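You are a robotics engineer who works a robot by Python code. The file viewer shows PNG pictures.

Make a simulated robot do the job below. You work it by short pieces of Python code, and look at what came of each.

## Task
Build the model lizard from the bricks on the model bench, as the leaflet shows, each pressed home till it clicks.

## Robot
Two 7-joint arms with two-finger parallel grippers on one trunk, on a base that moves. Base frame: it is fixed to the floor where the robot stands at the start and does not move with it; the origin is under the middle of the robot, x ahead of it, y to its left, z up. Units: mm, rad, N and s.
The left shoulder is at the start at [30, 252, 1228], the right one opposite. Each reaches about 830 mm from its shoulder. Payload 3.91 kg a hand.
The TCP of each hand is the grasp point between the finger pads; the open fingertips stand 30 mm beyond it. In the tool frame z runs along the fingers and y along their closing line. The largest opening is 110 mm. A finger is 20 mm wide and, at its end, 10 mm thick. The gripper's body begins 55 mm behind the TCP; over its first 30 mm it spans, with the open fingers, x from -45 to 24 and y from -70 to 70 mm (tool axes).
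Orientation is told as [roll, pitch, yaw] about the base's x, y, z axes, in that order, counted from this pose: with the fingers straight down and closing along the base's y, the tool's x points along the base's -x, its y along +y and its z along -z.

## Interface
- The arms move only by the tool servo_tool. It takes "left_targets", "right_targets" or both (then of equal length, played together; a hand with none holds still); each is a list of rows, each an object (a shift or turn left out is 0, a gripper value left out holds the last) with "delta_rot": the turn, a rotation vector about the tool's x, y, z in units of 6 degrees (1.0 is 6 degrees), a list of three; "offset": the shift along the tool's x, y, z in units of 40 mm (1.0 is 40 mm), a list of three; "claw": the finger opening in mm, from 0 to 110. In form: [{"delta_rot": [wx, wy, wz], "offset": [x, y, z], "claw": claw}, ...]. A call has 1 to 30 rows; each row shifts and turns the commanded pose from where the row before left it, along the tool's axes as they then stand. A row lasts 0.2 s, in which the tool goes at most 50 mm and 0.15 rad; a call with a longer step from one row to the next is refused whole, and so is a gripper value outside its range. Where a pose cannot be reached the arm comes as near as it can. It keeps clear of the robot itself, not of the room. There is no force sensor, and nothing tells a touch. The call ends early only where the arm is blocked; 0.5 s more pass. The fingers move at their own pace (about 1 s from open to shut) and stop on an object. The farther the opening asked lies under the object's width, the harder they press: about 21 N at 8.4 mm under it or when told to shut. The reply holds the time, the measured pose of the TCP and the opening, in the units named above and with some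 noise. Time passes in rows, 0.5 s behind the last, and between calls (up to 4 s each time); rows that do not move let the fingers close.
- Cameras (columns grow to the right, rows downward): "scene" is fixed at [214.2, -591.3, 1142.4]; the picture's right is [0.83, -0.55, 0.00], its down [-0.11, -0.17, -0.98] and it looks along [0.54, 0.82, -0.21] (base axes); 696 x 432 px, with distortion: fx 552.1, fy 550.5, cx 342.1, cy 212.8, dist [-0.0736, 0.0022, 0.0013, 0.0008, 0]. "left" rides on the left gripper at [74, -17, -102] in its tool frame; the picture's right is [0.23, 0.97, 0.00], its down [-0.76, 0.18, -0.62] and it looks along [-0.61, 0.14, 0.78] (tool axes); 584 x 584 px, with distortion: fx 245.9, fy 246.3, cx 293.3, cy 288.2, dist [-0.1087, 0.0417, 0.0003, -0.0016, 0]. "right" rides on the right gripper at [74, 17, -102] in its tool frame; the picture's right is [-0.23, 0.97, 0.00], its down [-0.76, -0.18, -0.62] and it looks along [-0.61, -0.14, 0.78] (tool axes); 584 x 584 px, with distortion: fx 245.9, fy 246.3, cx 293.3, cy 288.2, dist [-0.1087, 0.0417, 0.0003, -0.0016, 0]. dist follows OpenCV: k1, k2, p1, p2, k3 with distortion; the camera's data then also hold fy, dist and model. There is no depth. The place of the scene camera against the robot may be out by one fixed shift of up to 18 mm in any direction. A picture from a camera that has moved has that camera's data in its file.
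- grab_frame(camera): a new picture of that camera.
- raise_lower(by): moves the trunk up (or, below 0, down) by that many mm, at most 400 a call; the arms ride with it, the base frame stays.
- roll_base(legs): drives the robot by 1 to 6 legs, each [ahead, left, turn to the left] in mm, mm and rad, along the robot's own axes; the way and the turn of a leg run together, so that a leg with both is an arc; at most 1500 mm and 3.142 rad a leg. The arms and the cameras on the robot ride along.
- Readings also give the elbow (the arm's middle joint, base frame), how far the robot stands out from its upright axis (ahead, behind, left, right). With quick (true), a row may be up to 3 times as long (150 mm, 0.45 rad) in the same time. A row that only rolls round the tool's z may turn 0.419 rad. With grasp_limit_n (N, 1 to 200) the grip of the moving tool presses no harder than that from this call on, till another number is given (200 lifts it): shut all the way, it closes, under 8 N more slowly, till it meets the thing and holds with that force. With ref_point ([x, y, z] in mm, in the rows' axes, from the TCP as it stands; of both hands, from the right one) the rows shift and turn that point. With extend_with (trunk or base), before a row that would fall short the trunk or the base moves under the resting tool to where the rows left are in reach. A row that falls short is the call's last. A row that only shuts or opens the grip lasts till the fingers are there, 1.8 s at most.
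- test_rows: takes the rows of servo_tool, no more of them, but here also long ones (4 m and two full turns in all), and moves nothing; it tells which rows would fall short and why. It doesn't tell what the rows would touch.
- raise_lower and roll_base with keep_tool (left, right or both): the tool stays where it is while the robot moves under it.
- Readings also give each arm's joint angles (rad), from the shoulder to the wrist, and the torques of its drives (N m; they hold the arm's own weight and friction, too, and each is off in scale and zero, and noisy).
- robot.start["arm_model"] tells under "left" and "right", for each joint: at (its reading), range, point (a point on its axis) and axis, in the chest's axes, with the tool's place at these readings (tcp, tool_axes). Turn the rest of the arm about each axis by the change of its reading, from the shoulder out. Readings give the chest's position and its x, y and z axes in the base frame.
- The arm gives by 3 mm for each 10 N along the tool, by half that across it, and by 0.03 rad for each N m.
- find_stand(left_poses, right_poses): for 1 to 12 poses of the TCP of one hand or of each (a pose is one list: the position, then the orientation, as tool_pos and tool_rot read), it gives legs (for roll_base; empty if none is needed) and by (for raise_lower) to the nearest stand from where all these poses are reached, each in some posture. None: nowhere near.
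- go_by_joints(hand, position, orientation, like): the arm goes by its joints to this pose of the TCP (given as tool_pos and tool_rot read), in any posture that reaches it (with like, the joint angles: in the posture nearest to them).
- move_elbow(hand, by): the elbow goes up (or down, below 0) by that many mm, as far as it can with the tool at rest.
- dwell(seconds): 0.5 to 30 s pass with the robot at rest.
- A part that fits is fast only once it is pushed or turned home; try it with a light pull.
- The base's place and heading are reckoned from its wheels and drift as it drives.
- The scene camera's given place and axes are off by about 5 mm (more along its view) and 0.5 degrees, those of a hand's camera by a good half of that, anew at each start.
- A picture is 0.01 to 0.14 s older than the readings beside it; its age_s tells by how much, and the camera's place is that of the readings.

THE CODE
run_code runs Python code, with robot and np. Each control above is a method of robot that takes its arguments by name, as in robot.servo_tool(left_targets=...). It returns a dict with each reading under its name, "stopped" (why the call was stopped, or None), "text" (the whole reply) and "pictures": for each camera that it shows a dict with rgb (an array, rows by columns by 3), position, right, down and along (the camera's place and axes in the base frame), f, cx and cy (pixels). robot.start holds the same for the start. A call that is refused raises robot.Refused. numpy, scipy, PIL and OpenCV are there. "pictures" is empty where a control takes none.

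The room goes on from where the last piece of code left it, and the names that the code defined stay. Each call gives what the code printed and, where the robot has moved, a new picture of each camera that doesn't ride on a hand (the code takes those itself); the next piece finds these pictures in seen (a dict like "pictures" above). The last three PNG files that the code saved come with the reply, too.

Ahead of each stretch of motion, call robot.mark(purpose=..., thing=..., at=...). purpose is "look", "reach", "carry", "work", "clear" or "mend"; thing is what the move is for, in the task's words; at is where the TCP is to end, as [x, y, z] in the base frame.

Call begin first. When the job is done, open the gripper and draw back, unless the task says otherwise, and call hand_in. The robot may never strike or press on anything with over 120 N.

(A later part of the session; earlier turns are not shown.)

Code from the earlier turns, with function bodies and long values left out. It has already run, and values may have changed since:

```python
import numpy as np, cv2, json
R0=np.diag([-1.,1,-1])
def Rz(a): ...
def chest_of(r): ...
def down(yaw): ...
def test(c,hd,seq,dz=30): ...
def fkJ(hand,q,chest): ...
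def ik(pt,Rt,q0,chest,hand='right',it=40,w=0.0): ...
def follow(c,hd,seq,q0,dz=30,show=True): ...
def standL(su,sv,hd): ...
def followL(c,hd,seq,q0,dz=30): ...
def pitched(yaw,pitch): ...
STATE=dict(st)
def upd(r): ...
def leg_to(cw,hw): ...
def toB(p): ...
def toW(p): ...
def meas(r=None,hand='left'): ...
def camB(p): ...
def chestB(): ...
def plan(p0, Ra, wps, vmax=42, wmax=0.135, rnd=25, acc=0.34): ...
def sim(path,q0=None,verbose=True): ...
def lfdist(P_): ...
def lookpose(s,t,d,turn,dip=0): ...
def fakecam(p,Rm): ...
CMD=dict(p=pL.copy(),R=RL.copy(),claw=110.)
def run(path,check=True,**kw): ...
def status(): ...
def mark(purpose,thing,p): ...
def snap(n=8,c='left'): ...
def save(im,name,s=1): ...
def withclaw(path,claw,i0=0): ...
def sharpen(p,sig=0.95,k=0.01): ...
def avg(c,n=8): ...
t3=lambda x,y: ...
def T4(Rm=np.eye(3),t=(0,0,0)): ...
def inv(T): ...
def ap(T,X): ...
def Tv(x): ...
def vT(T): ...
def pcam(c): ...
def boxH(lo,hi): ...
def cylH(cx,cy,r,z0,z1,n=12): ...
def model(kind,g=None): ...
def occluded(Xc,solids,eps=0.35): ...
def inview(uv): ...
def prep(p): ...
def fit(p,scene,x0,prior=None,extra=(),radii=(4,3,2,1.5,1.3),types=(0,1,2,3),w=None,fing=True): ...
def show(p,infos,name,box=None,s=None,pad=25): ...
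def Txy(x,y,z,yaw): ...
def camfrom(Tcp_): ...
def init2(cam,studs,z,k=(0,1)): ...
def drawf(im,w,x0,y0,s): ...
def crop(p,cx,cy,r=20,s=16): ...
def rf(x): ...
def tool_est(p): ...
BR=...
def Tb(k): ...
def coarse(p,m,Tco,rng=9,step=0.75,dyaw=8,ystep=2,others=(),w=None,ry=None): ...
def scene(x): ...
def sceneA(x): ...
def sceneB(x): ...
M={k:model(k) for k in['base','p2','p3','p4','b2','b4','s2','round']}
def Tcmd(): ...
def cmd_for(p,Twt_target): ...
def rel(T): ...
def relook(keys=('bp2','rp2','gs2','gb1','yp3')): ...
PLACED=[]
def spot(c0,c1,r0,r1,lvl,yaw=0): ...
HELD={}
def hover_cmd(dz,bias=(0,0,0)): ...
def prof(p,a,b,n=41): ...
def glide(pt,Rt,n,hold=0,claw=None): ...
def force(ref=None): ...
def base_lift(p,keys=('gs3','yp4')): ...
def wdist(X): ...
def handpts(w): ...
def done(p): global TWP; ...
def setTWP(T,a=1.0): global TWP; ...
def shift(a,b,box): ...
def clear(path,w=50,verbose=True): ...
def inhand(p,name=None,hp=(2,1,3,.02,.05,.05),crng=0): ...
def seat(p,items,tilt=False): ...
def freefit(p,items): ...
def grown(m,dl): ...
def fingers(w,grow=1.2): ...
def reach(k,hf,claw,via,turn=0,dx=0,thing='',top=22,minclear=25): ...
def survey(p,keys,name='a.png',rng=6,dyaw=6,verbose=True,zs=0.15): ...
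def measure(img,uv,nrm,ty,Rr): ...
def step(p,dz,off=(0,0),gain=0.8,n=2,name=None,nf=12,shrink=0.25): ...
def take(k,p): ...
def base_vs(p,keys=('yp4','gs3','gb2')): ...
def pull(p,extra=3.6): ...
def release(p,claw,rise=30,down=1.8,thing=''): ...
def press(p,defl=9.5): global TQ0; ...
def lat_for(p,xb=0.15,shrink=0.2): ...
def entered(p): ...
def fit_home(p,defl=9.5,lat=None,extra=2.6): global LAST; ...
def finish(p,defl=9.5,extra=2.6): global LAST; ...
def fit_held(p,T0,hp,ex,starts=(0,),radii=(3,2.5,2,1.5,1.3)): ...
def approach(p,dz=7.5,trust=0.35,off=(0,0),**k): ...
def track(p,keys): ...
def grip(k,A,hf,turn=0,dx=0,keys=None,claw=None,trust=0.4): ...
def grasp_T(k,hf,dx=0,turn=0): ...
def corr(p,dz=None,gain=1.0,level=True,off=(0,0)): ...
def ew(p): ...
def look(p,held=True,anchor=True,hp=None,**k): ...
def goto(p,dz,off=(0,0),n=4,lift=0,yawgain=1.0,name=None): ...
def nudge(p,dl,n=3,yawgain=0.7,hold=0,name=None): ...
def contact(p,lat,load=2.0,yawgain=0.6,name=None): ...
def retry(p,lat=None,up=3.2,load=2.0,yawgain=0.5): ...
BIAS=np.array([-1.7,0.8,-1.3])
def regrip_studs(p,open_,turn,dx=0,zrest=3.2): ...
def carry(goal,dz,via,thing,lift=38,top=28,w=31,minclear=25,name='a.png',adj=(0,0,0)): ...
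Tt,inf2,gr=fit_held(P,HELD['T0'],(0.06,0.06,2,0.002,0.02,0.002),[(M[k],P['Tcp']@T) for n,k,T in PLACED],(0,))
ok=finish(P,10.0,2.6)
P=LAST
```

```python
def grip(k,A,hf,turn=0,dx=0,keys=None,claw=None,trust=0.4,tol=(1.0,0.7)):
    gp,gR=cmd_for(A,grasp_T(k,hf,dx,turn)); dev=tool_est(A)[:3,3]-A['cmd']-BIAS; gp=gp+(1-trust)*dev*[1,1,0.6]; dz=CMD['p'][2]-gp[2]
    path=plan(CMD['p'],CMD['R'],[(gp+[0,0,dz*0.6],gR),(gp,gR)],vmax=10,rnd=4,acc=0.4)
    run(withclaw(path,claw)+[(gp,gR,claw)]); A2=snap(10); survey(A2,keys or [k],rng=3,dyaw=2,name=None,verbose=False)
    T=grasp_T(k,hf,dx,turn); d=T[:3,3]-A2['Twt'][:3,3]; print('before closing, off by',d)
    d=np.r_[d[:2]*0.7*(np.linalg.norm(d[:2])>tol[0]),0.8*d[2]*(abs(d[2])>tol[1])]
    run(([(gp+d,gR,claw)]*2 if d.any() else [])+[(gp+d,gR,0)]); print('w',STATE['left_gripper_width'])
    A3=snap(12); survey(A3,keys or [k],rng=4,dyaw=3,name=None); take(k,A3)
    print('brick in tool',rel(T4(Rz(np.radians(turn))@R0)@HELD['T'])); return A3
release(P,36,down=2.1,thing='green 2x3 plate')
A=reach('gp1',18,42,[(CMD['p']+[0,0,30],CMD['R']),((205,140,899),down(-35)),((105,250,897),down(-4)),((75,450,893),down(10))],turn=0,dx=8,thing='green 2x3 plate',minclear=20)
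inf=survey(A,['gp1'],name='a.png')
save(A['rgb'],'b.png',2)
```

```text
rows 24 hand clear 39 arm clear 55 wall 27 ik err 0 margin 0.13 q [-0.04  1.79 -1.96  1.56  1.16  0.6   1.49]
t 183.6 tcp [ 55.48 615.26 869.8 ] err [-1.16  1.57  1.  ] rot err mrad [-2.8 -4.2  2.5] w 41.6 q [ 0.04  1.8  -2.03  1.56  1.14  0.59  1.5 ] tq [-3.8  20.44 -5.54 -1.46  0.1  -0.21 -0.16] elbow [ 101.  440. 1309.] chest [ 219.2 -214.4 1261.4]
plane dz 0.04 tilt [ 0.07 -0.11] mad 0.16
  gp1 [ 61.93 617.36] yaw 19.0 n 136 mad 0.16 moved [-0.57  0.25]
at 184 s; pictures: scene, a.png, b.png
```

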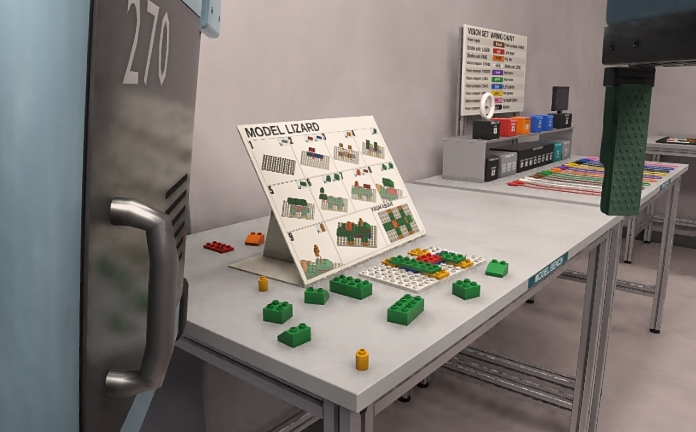

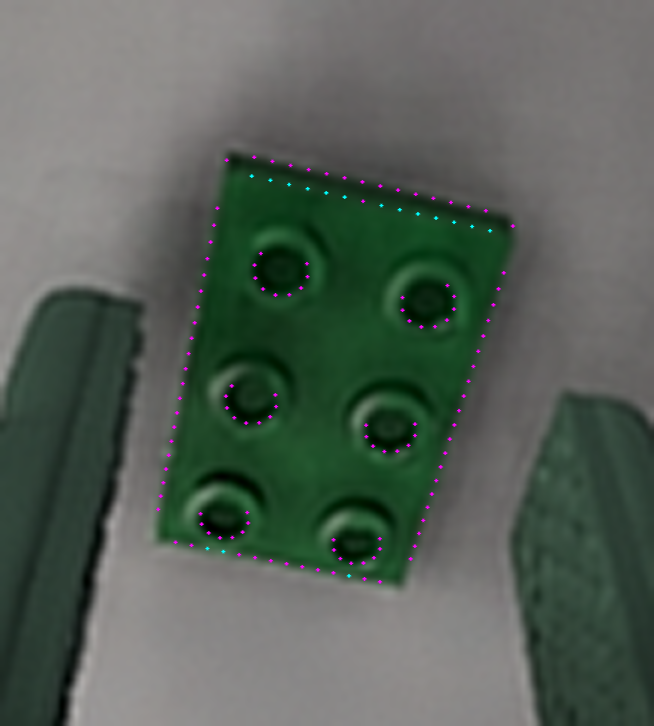

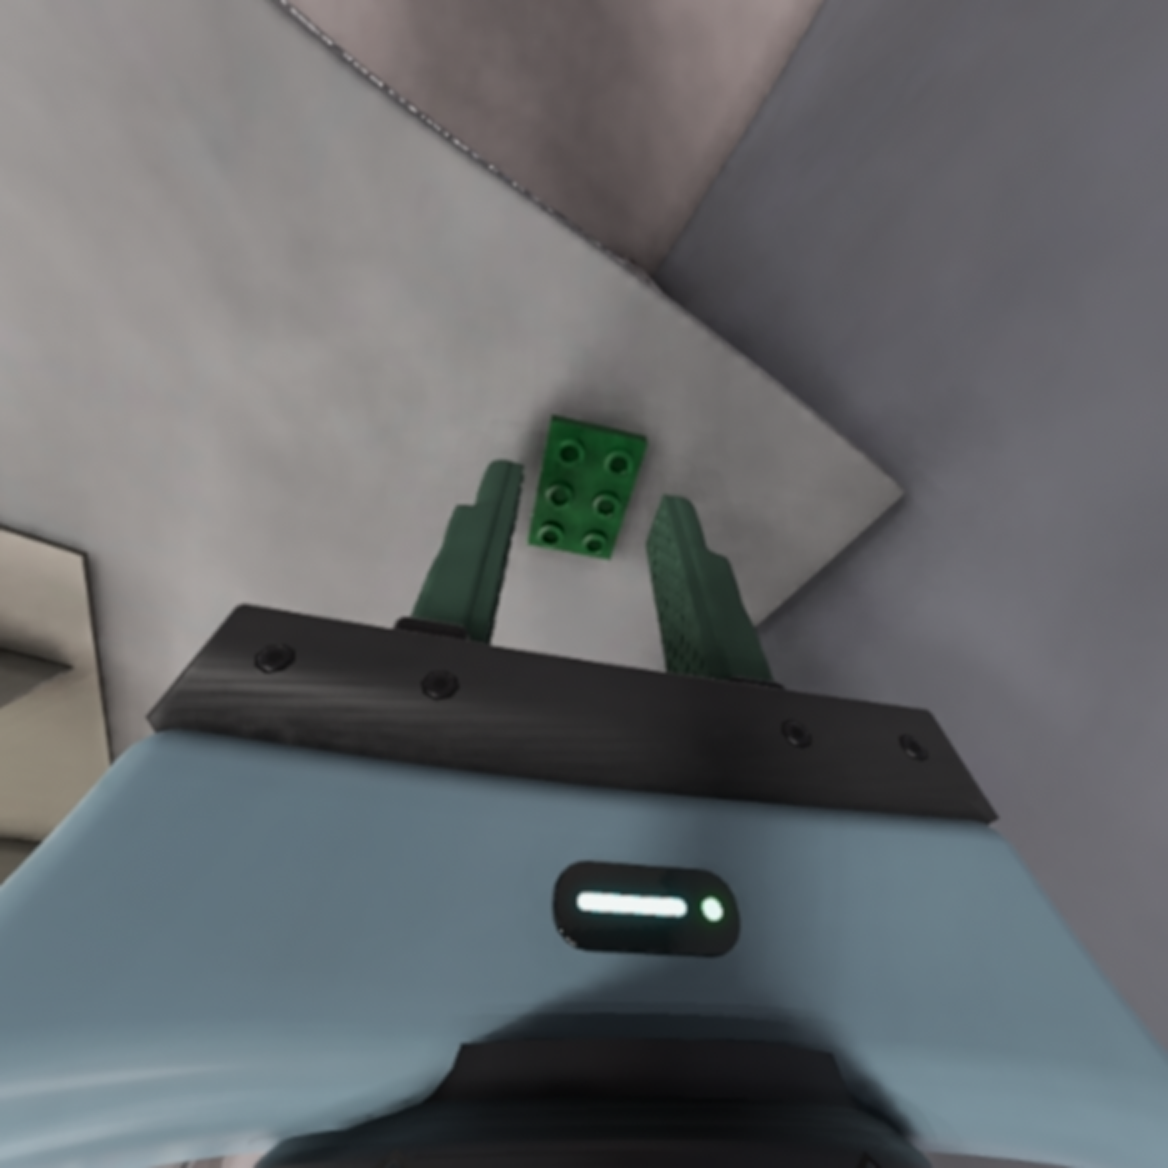

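```python
A3=grip('gp1',A,7.5,turn=0,dx=8,keys=['gp1'],claw=38,trust=0.2); status()
save(A3['rgb'][150:330,200:400],'a.png',4)
```

```text
before closing, off by [-0.36  0.13  0.79]
w 24.9
plane dz 0.01 tilt [ 0.02 -0.06] mad 0.16
  gp1 [ 61.34 617.13] yaw 19.0 n 81 mad 0.16 moved [-0.9  -0.42]
brick in tool [  6.96   0.19 -39.81  -1.52  -3.78   1.22]
t 185.7 tcp [ 55.61 615.32 856.8 ] err [-0.13  1.6  -1.16] rot err mrad [-2.9 -1.1  1.6] w 24.9 q [ 0.04  1.77 -2.02  1.54  1.15  0.57  1.49] tq [-3.46 20.06 -5.49 -1.71  0.08 -0.21 -0.16] elbow [ 102.  440. 1296.] chest [ 219.1 -214.6 1261.4]
at 186 s; pictures: scene, a.png
```

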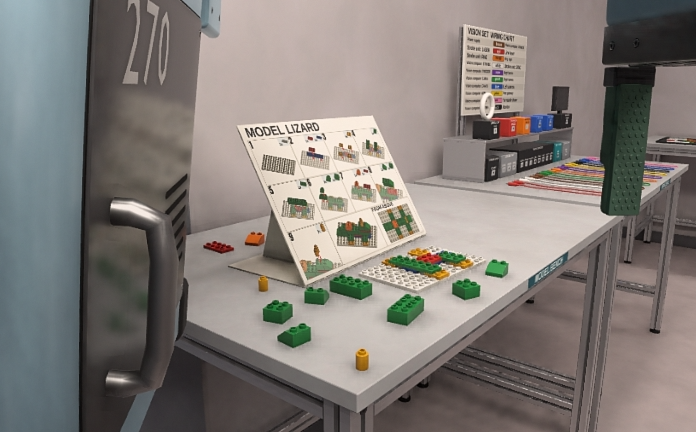

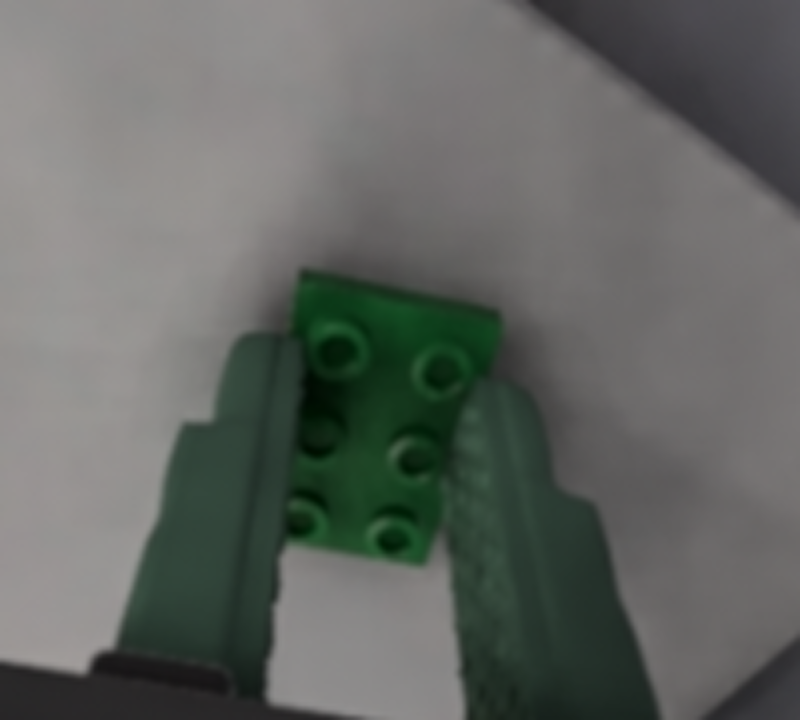

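```python
P=carry(spot(9,10,4,6,1,-90),12.0,[((75,450,895),down(10)),((105,250,897),down(-4)),((205,145,899),down(-30)),((380,165,901),down(-80))],'green 2x3 plate',w=25,adj=(-0.4,-0.9,0),minclear=20)
```

```text
rows 28 hand clear 39 arm clear 55 wall 28 ik err 0 margin 0.13 q [ 1.18  1.09 -1.35  0.78  1.58 -1.23 -1.21]
base n 916 mad 0.17 | tool [160.5   94.8   58.91] | vis-cmd [-0.56  1.63 -0.62] | base by readings [-1.71 -3.22 -0.65  0.5   1.82  0.02]
held n 82 mad 0.20 grow -0.07 w 24.5 slip [ 0.09 -0.02  0.03  0.04  1.09 -0.57] 
   BRICK vs GOAL [ 0.13  0.92 12.71  4.02  0.36  5.74]
offset u,v [ 0.91 -0.19]
t 191.9 tcp [462.03 191.28 882.3 ] err [-1.64 -0.63 -1.03] rot err mrad [ 0.1 -1.5  6.3] w 24.5 q [ 1.13  1.09 -1.26  0.8   1.52 -1.25 -1.19] tq [12.42  9.08  4.52  0.93 -0.08 -0.1  -0.09] elbow [ 183.  290. 1172.] chest [ 218.6 -214.3 1261.8]
at 192 s; pictures: scene, a.png
```

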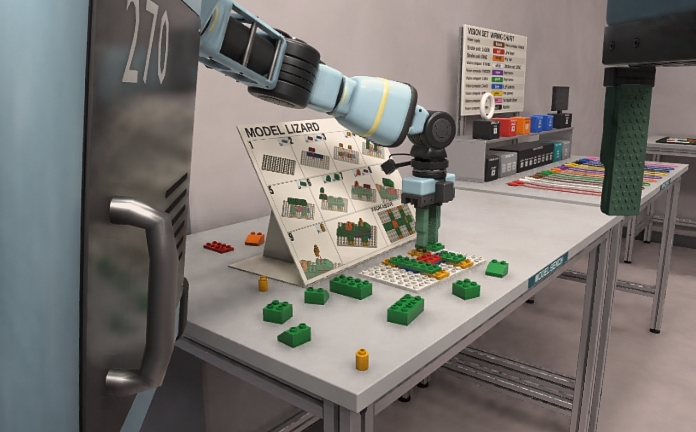

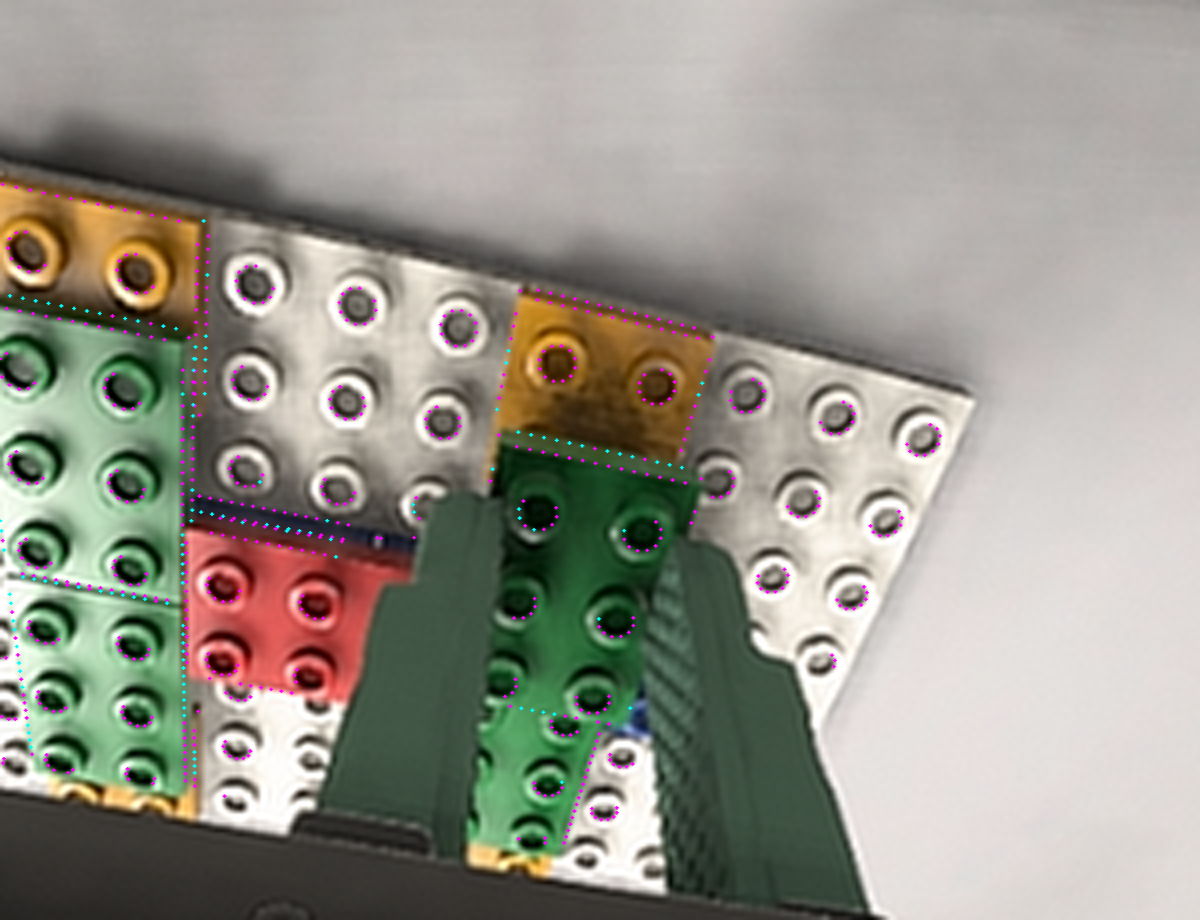

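```python
P=nudge(P,[-0.2,0.8,-7.0],6); status()
```

```text
cmd [-0.2  0.8 -7. ] -> offset u,v [0.12 1.22] z 4.90 rot [ 3.8  -0.22 -2.77] vis-cmd [-1.15  2.3  -1.45]
t 193.5 tcp [461.11 191.68 874.5 ] err [-2.45 -1.01 -1.84] rot err mrad [-0.4 -4.1  2.3] w 24.5 q [ 1.11  1.08 -1.26  0.78  1.52 -1.23 -1.21] tq [12.86 10.48  4.8   0.7  -0.04 -0.15 -0.05] elbow [ 184.  288. 1167.] chest [ 218.7 -214.3 1261.8]
at 193 s; pictures: scene
```

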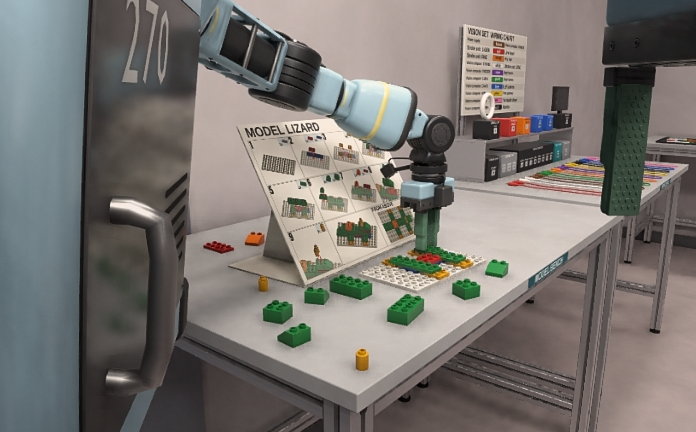

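```python
ok=fit_home(P,9.5,lat=np.array([-0.15,-1.3])); P=LAST; print(ok); status()
save(P['rgb'][150:330,200:400],'a.png',5)
```

```text
lateral [-0.15 -1.3 ]
contact: lat [-0.15 -1.3 ] -> offset u,v [ 0.04 -0.19] z 3.13 rot [ 3.47  0.35 -4.37] vis-cmd [-1.12  2.18  0.68]
press: tool [159.5   94.76  45.96] dropped 3.36 vis-cmd [-1.35  2.21  9.27] F 22.8 w 24.7 brick [ 0.21  0.1  -0.23  8.63 -0.81 -2.84]
  seat gp1 dz 0.26 tilt [0. 0.] sd 0.08 n 74 mad 0.28
pull: hand moved against base [ 0.08 -0.02 -0.33] base by readings [-0.55 -0.84  1.56  2.67  2.51 -1.71] brick [ 0.12  0.03 -0.29 -1.47  2.02 -0.47] F -0.3
True
t 196.6 tcp [462.51 192.81 871.1 ] err [-0.93  1.43 -1.26] rot err mrad [ 1.  -7.5 -0.4] w 24.7 q [ 1.11  1.07 -1.25  0.77  1.52 -1.23 -1.21] tq [13.68  9.48  4.61  0.23  0.02 -0.3  -0.17] elbow [ 183.  284. 1162.] chest [ 219.7 -214.8 1261.1]
at 197 s; pictures: scene, a.png
```

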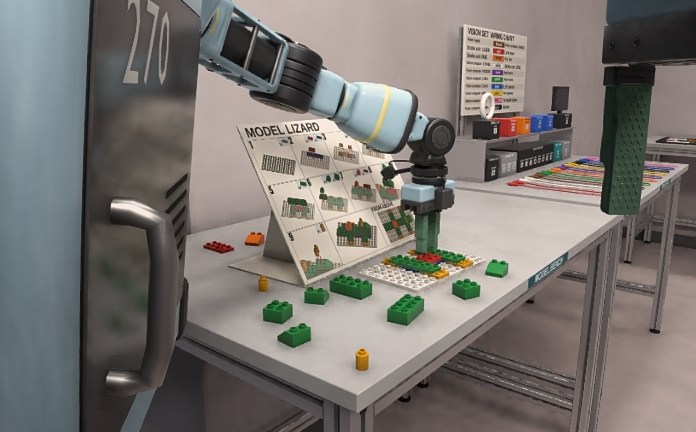

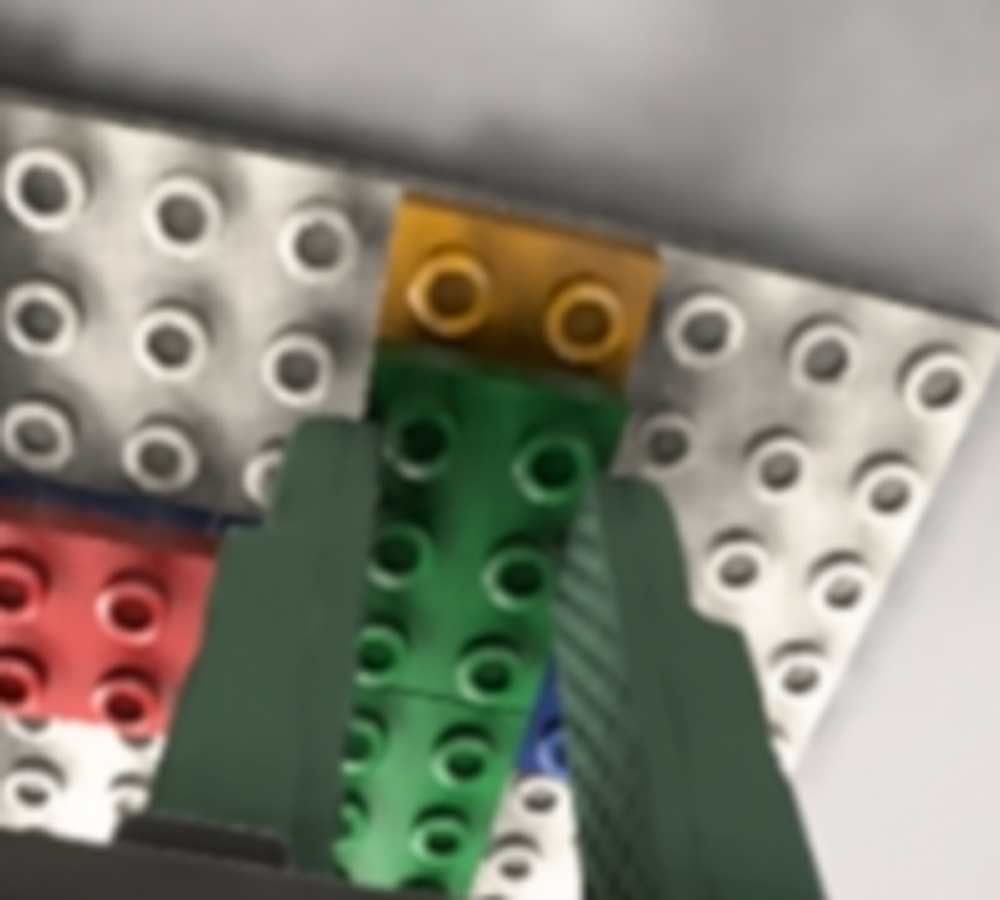

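```python
release(P,36,down=1.5,thing='green 2x3 plate')
BR['gB1'][3]=np.radians(-87)
A=reach('gB1',31,42,[(CMD['p']+[0,0,32],CMD['R'])],turn=0,dx=0,thing='green 2x4 brick',top=18)
inf=survey(A,['gB1'],name='a.png')
save(A['rgb'],'b.png',2)
```

```text
rows 9 hand clear 39 arm clear 62 wall 237 ik err 0 margin 0.53 q [ 0.88  1.59 -1.38  1.98  1.31 -0.99 -0.28]
t 199.8 tcp [231.19 191.9  882.1 ] err [-2.51  0.7   0.3 ] rot err mrad [-0.2  4.   2.5] w 41.5 q [ 0.9   1.59 -1.41  1.99  1.3  -0.99 -0.27] tq [ 5.57 10.79  5.85  1.33  0.1  -0.22 -0.18] elbow [ 121.  423. 1247.] chest [ 219.5 -214.8 1261.1]
plane dz -0.04 tilt [-0.01  0.02] mad 0.14
  gB1 [231.14 194.  ] yaw -88.8 n 184 mad 0.14 moved [-0.86  2.  ]
at 200 s; pictures: scene, a.png, b.png
```

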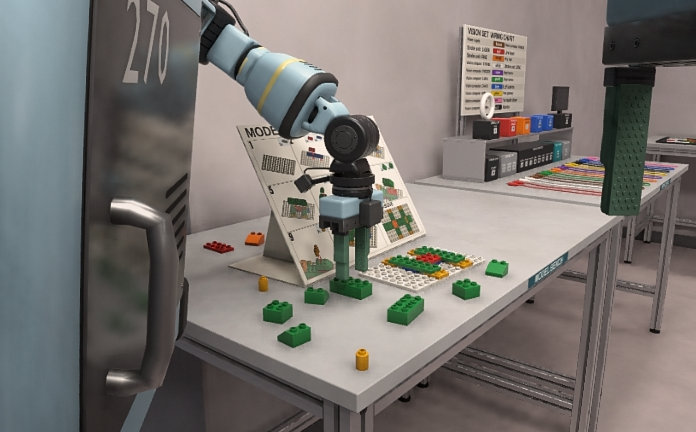

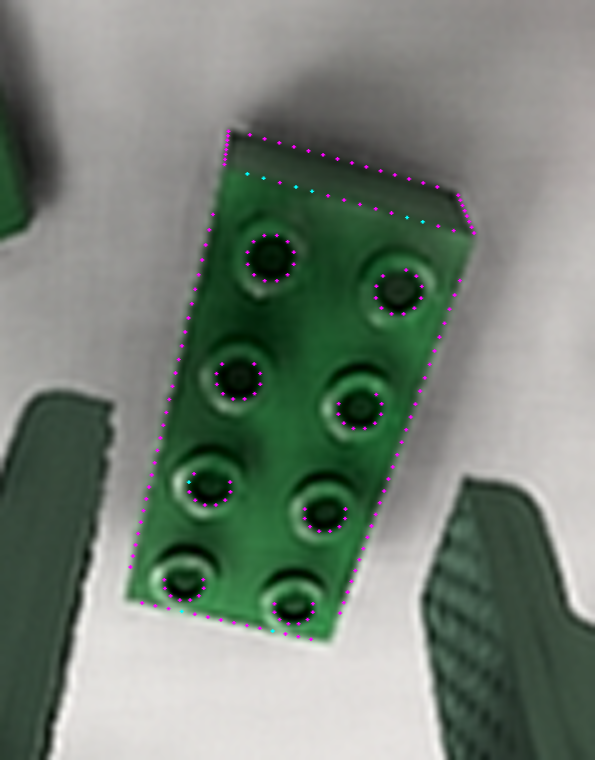

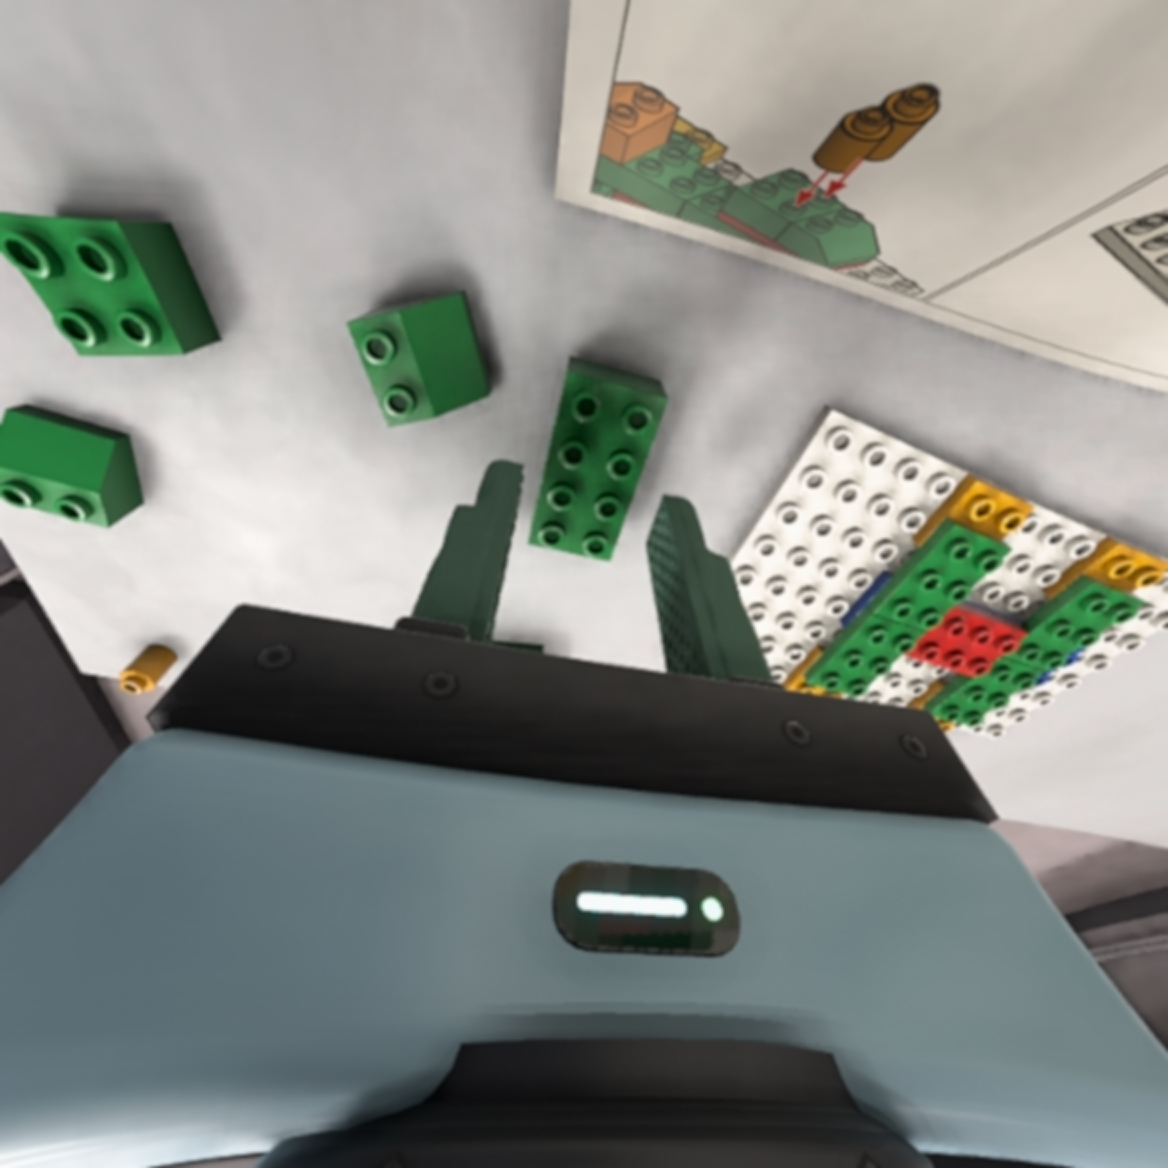

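```python
old={k:list(v) for k,v in BR.items()}
inf=survey(A,['gB1','gs1','gb1','gs2'],name='a.png')
show(A,[inf],'b.png',box=(160,130,270,230),s=10)
show(A,[inf],'c.png',box=(0,190,90,280),s=10)
print({k:(v if not hasattr(v,'shape') else v.shape) for k,v in M['s2'].items()})
```

```text
plane dz -0.06 tilt [-0.07  0.  ] mad 0.15
  gB1 [231.14 193.99] yaw -88.8 n 184 mad 0.14 moved [ 0.   -0.01]
  gs1 [171.8  214.74] yaw -154.2 n 133 mad 0.20 moved [-2.2   3.74]
  gb1 [ 83.5  211.51] yaw 16.2 n 103 mad 0.15 moved [-2.37  0.55]
  gs2 [ 46.19 142.52] yaw -94.6 n 106 mad 0.16 moved [-3.   -1.38]
{'X': (184, 3), 'T': (184, 3), 'ty': (184,), 'sol': [(array([[ 1.  ,  0.  ,  0.  ],
       [ 0.  ,  1.  ,  0.  ],
       [ 0.  ,  0.  ,  1.  ],
       [-1.  , -0.  , -0.  ],
       [-0.  , -1.  , -0.  ],
       [-0.  , -0.  , -1.  ],
       [-0.61,  0.  ,  0.79]]), array([15.75, 15.75, 18.87, 15.75, 15.75, -0.55, 14.77])), (array([[ 1.  ,  0.  ,  0.  ],
       [ 0.87,  0.5 ,  0.  ],
       [ 0.5 ,  0.87,  0.  ],
       [ 0.  ,  1.  ,  0.  ],
       [-0.5 ,  0.87,  0.  ],
       [-0.87,  0.5 ,  0.  ],
       [-1.  ,  0.  ,  0.  ],
       [-0.87, -0.5 ,  0.  ],
       [-0.5 , -0.87,  0.  ],
       [-0.  , -1.  ,  0.  ],
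       [ 0.5 , -0.87,  0.  ],
       [ 0.87, -0.5 ,  0.  ],
       [ 0.  ,  0.  ,  1.  ],
       [ 0.  ,  0.  , -1.  ]]), array([ 12.8 ,   7.73,   1.87,  -3.2 ,  -6.13,  -6.13,  -3.2 ,   1.87,   7.73,  12.8 ,  15.73,  15.73,  23.19, -19.2 ])), (array([[ 1.  ,  0.  ,  0.  ],
       [ 0.87,  0.5 ,  0.  ],
       [ 0.5 ,  0.87,  0.  ],
       [ 0.  ,  1.  ,  0.  ],
       [-0.5 ,  0.87,  0.  ],
       [-0.87,  0.5 ,  0.  ],
       [-1.  ,  0.  ,  0.  ],
       [-0.87, -0.5 ,  0.  ],
       [-0.5 , -0.87,  0.  ],
       [-0.  , -1.  ,  0.  ],
       [ 0.5 , -0.87,  0.  ],
       [ 0.87, -0.5 ,  0.  ],
       [ 0.  ,  0.  ,  1.  ],
       [ 0.  ,  0.  , -1.  ]]), array([ 12.8 ,  15.73,  15.73,  12.8 ,   7.73,   1.87,  -3.2 ,  -6.13,  -6.13,  -3.2 ,   1.87,   7.73,  23.19, -19.2 ]))], 'id': (184,), 'H': 19.2, 'kind': 's2', 'D': (184, 3)}
at 200 s; pictures: a.png, b.png, c.png
```

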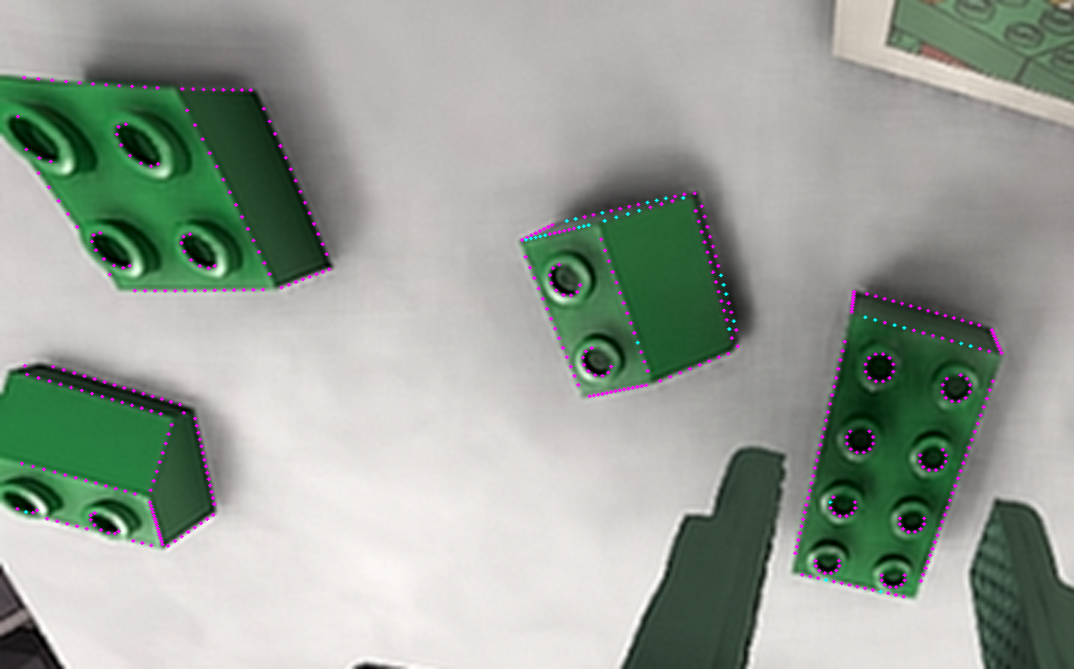

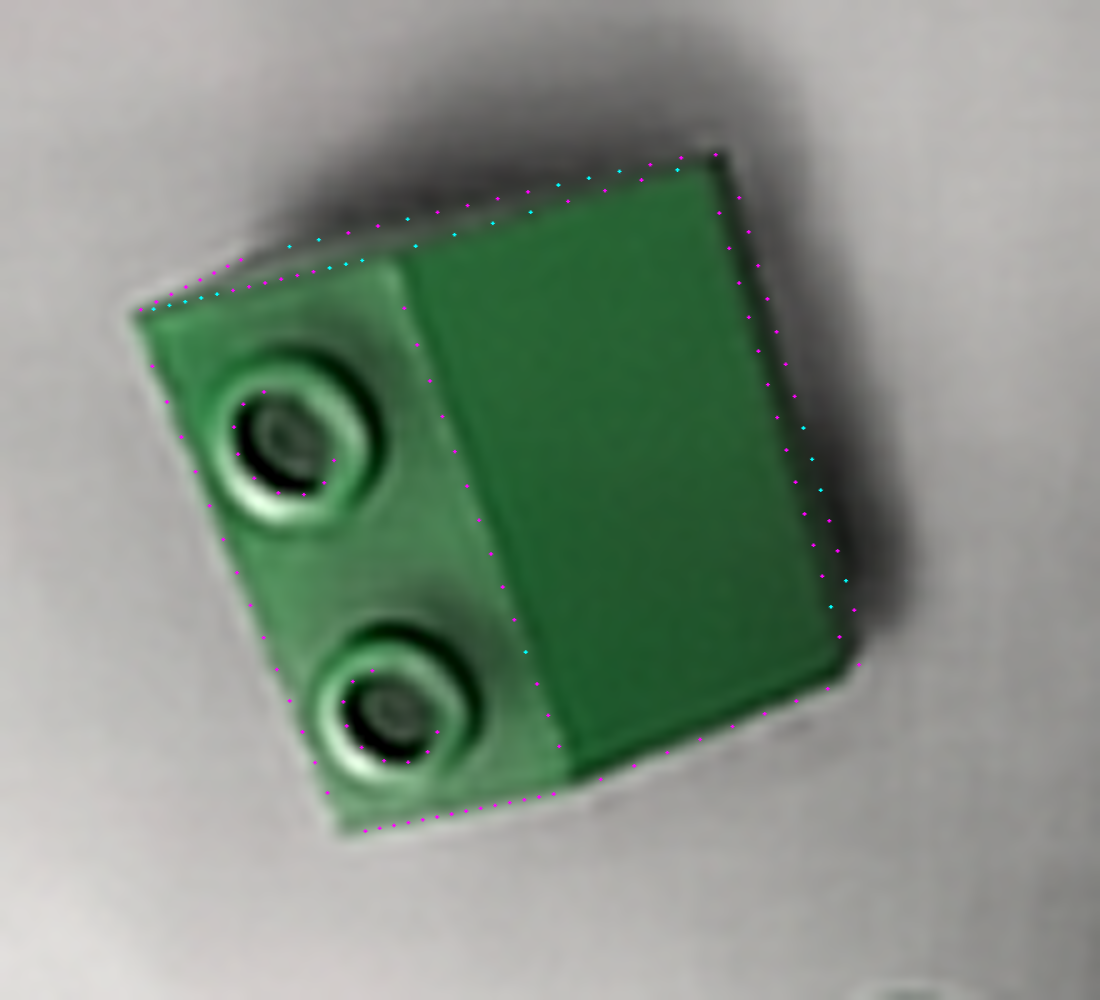

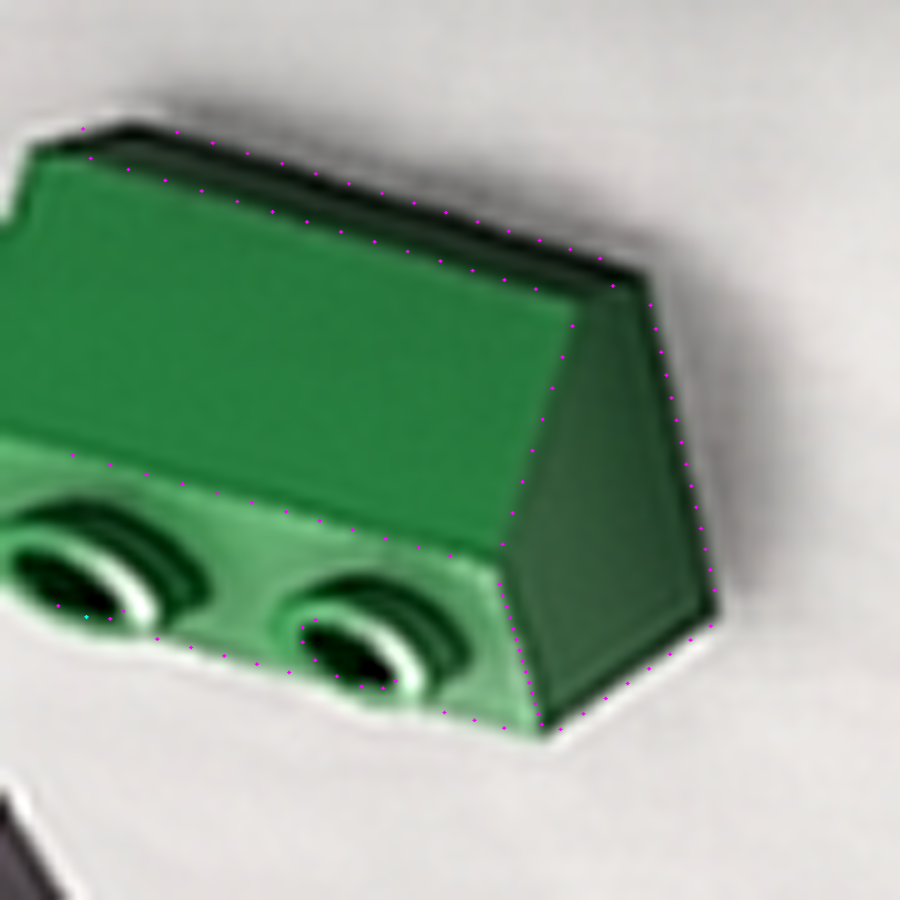

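```python
A3=grip('gB1',A,20.4,turn=0,dx=0,keys=['gB1','gs1'],claw=38,trust=0.3); status()
save(A3['rgb'][130:330,200:400],'a.png',4)
```

```text
before closing, off by [ 1.03 -0.75  0.32]
w 24.8
plane dz -0.02 tilt [-0.07  0.12] mad 0.21
  gB1 [231.08 193.56] yaw -89.2 n 131 mad 0.19 moved [-0.45  0.09]
  gs1 [173.14 214.52] yaw -154.1 n 133 mad 0.22 moved [1.03 0.11]
brick in tool [ -0.06   0.18 -52.38   0.92  -0.67  -6.43]
t 201.7 tcp [230.94 193.76 868.8 ] err [-3.06  1.1  -1.48] rot err mrad [1.9 2.5 2.2] w 24.8 q [ 0.88  1.58 -1.42  1.96  1.29 -0.96 -0.3 ] tq [ 5.43 11.89  5.68  1.3   0.06 -0.13 -0.16] elbow [ 125.  421. 1241.] chest [ 219.4 -214.9 1261.1]
at 202 s; pictures: scene, a.png
```

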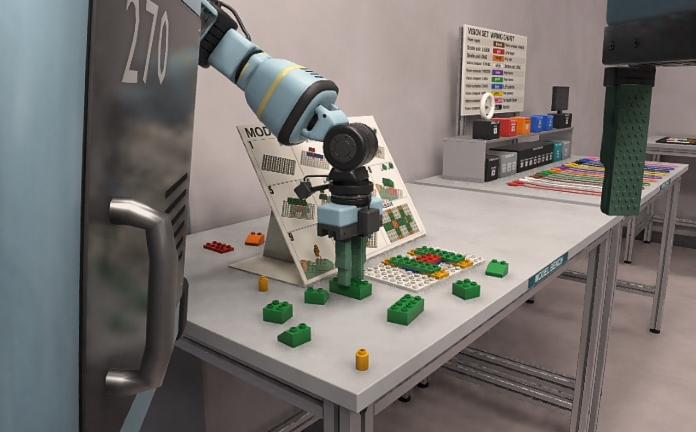

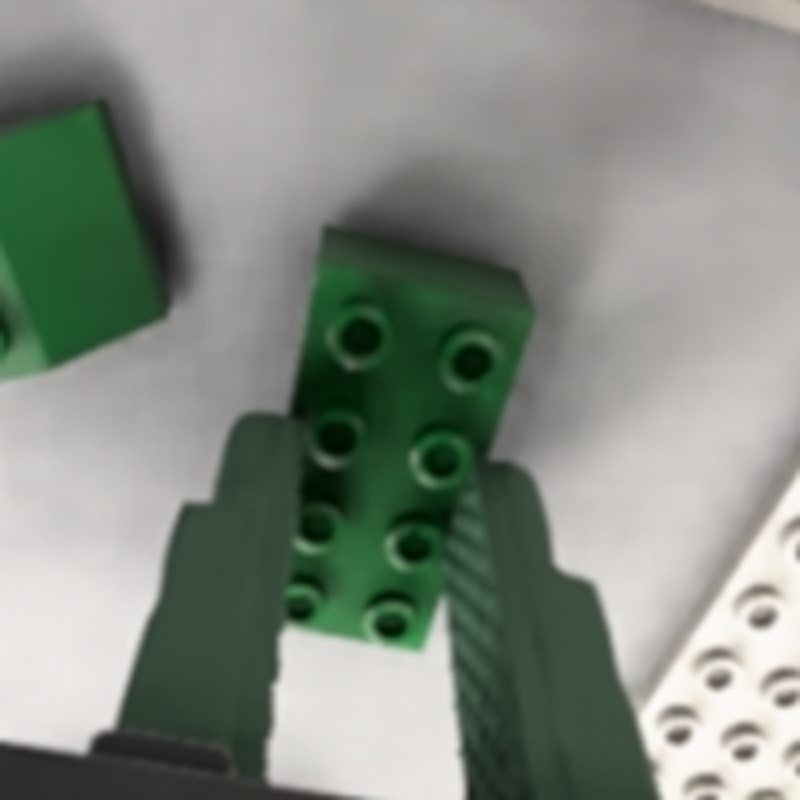

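```python
P=carry(spot(8,11,3,4,2,0),11.5,[],'green 2x4 brick',w=25,lift=42,top=24,adj=(0,-0.5,0))
```

```text
rows 19 hand clear 39 arm clear 66 wall 232 ik err 0 margin 0.49 q [ 1.16  1.07 -1.21  0.84  1.46 -1.31  0.45]
base n 1132 mad 0.23 | tool [159.57  63.91  77.21] | vis-cmd [-2.21  1.38 -0.77] | base by readings [ 2.21 -1.05  0.49 -0.46  1.4   0.31]
held n 146 mad 0.31 grow -0.02 w 24.6 slip [-0.08  0.05 -0.03 -0.61 -0.37 -1.7 ] 
   BRICK vs GOAL [-0.69  0.13 12.    0.08  1.37 -3.45]
offset u,v [-0.68  0.18]
t 206.0 tcp [461.73 162.41 901.2 ] err [-0.43  0.98 -0.58] rot err mrad [ 0.2  4.3 -1.2] w 24.6 q [ 1.17  1.08 -1.23  0.86  1.48 -1.31  0.45] tq [13.71  8.55  5.44  0.99  0.11 -0.15 -0.18] elbow [ 191.  284. 1174.] chest [ 220.5 -216.5 1260.2]
at 206 s; pictures: scene, a.png
```

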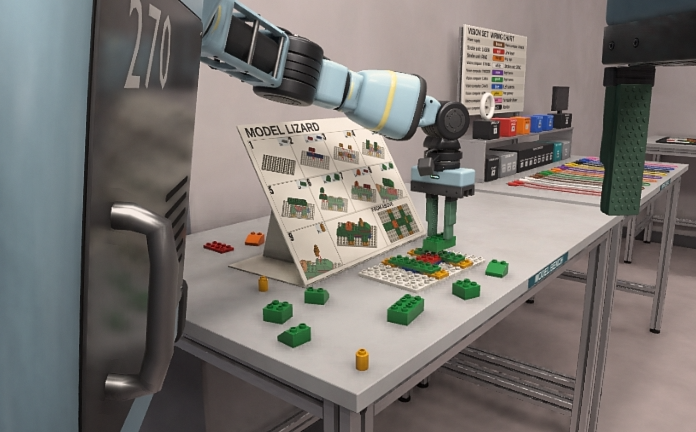

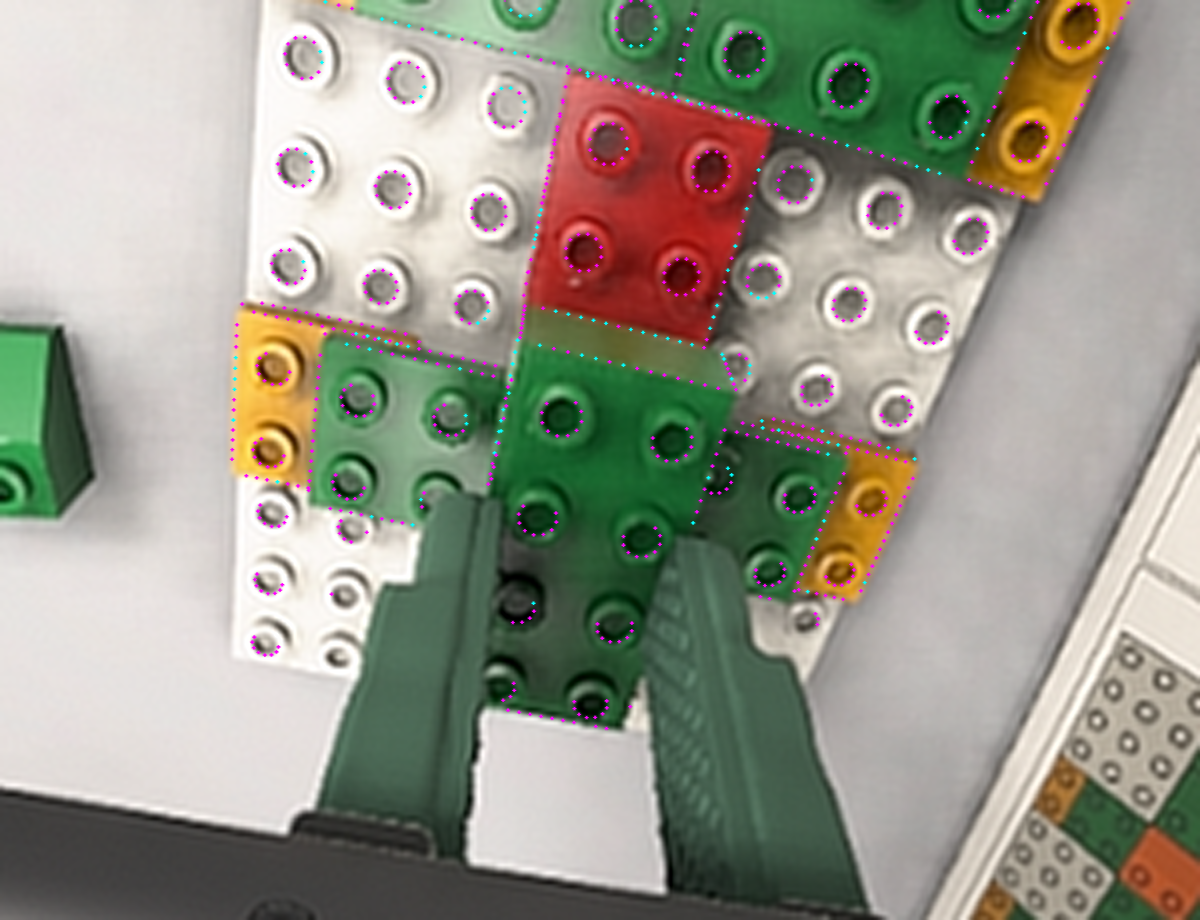

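```python
P=nudge(P,[0.45,0.0,-6.4],5); status()
```

```text
cmd [ 0.45  0.   -6.4 ] -> offset u,v [ 0.62 -1.23] z 4.77 rot [0.1  1.85 9.41] vis-cmd [-1.23  0.07 -1.58]
t 207.5 tcp [463.15 160.91 894.7 ] err [ 0.57 -0.54 -0.68] rot err mrad [2.3 1.9 1.4] w 24.6 q [ 1.16  1.06 -1.23  0.84  1.47 -1.3   0.45] tq [12.93  9.69  4.99  1.15  0.   -0.12 -0.08] elbow [ 190.  277. 1168.] chest [ 220.6 -216.6 1260.2]
at 207 s; pictures: scene
```

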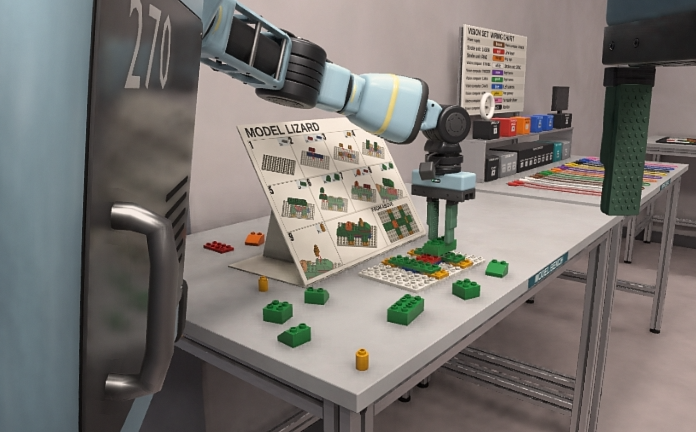

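```python
ok=fit_home(P,9.5,lat=np.array([-0.55,1.1])); P=LAST; print(ok); status()
save(P['rgb'][130:330,200:400],'a.png',5)
```

```text
lateral [-0.55  1.1 ]
contact: lat [-0.55  1.1 ] -> offset u,v [0.07 0.16] z 3.36 rot [-1.2  -0.25 -5.37] vis-cmd [-1.34  0.29  0.75]
press: tool [160.09  64.02  64.48] dropped 4.09 vis-cmd [-1.51  0.33  8.77] F 21.9 w 24.8 brick [ 0.35  0.04 -0.68 -3.91 -4.51 -5.01]
  seat gB1 dz -0.24 tilt [-0.  0.] sd 0.07 n 119 mad 0.32
pull: hand moved against base [ 0.04 -0.    0.  ] base by readings [-2.24  0.9   1.24  4.95  4.36  0.42] brick [-0.12 -0.03 -0.04 -0.1   1.33 -1.33] F -1.6
True
t 210.3 tcp [458.27 164.04 888.7 ] err [-3.71  1.48 -2.18] rot err mrad [2.5 0.8 2.1] w 24.3 q [ 1.14  1.07 -1.22  0.86  1.47 -1.29  0.45] tq [14.23  8.7   5.43  0.79  0.05 -0.35 -0.2 ] elbow [ 186.  284. 1169.] chest [ 221.  -215.2 1259. ]
at 210 s; pictures: scene, a.png
```

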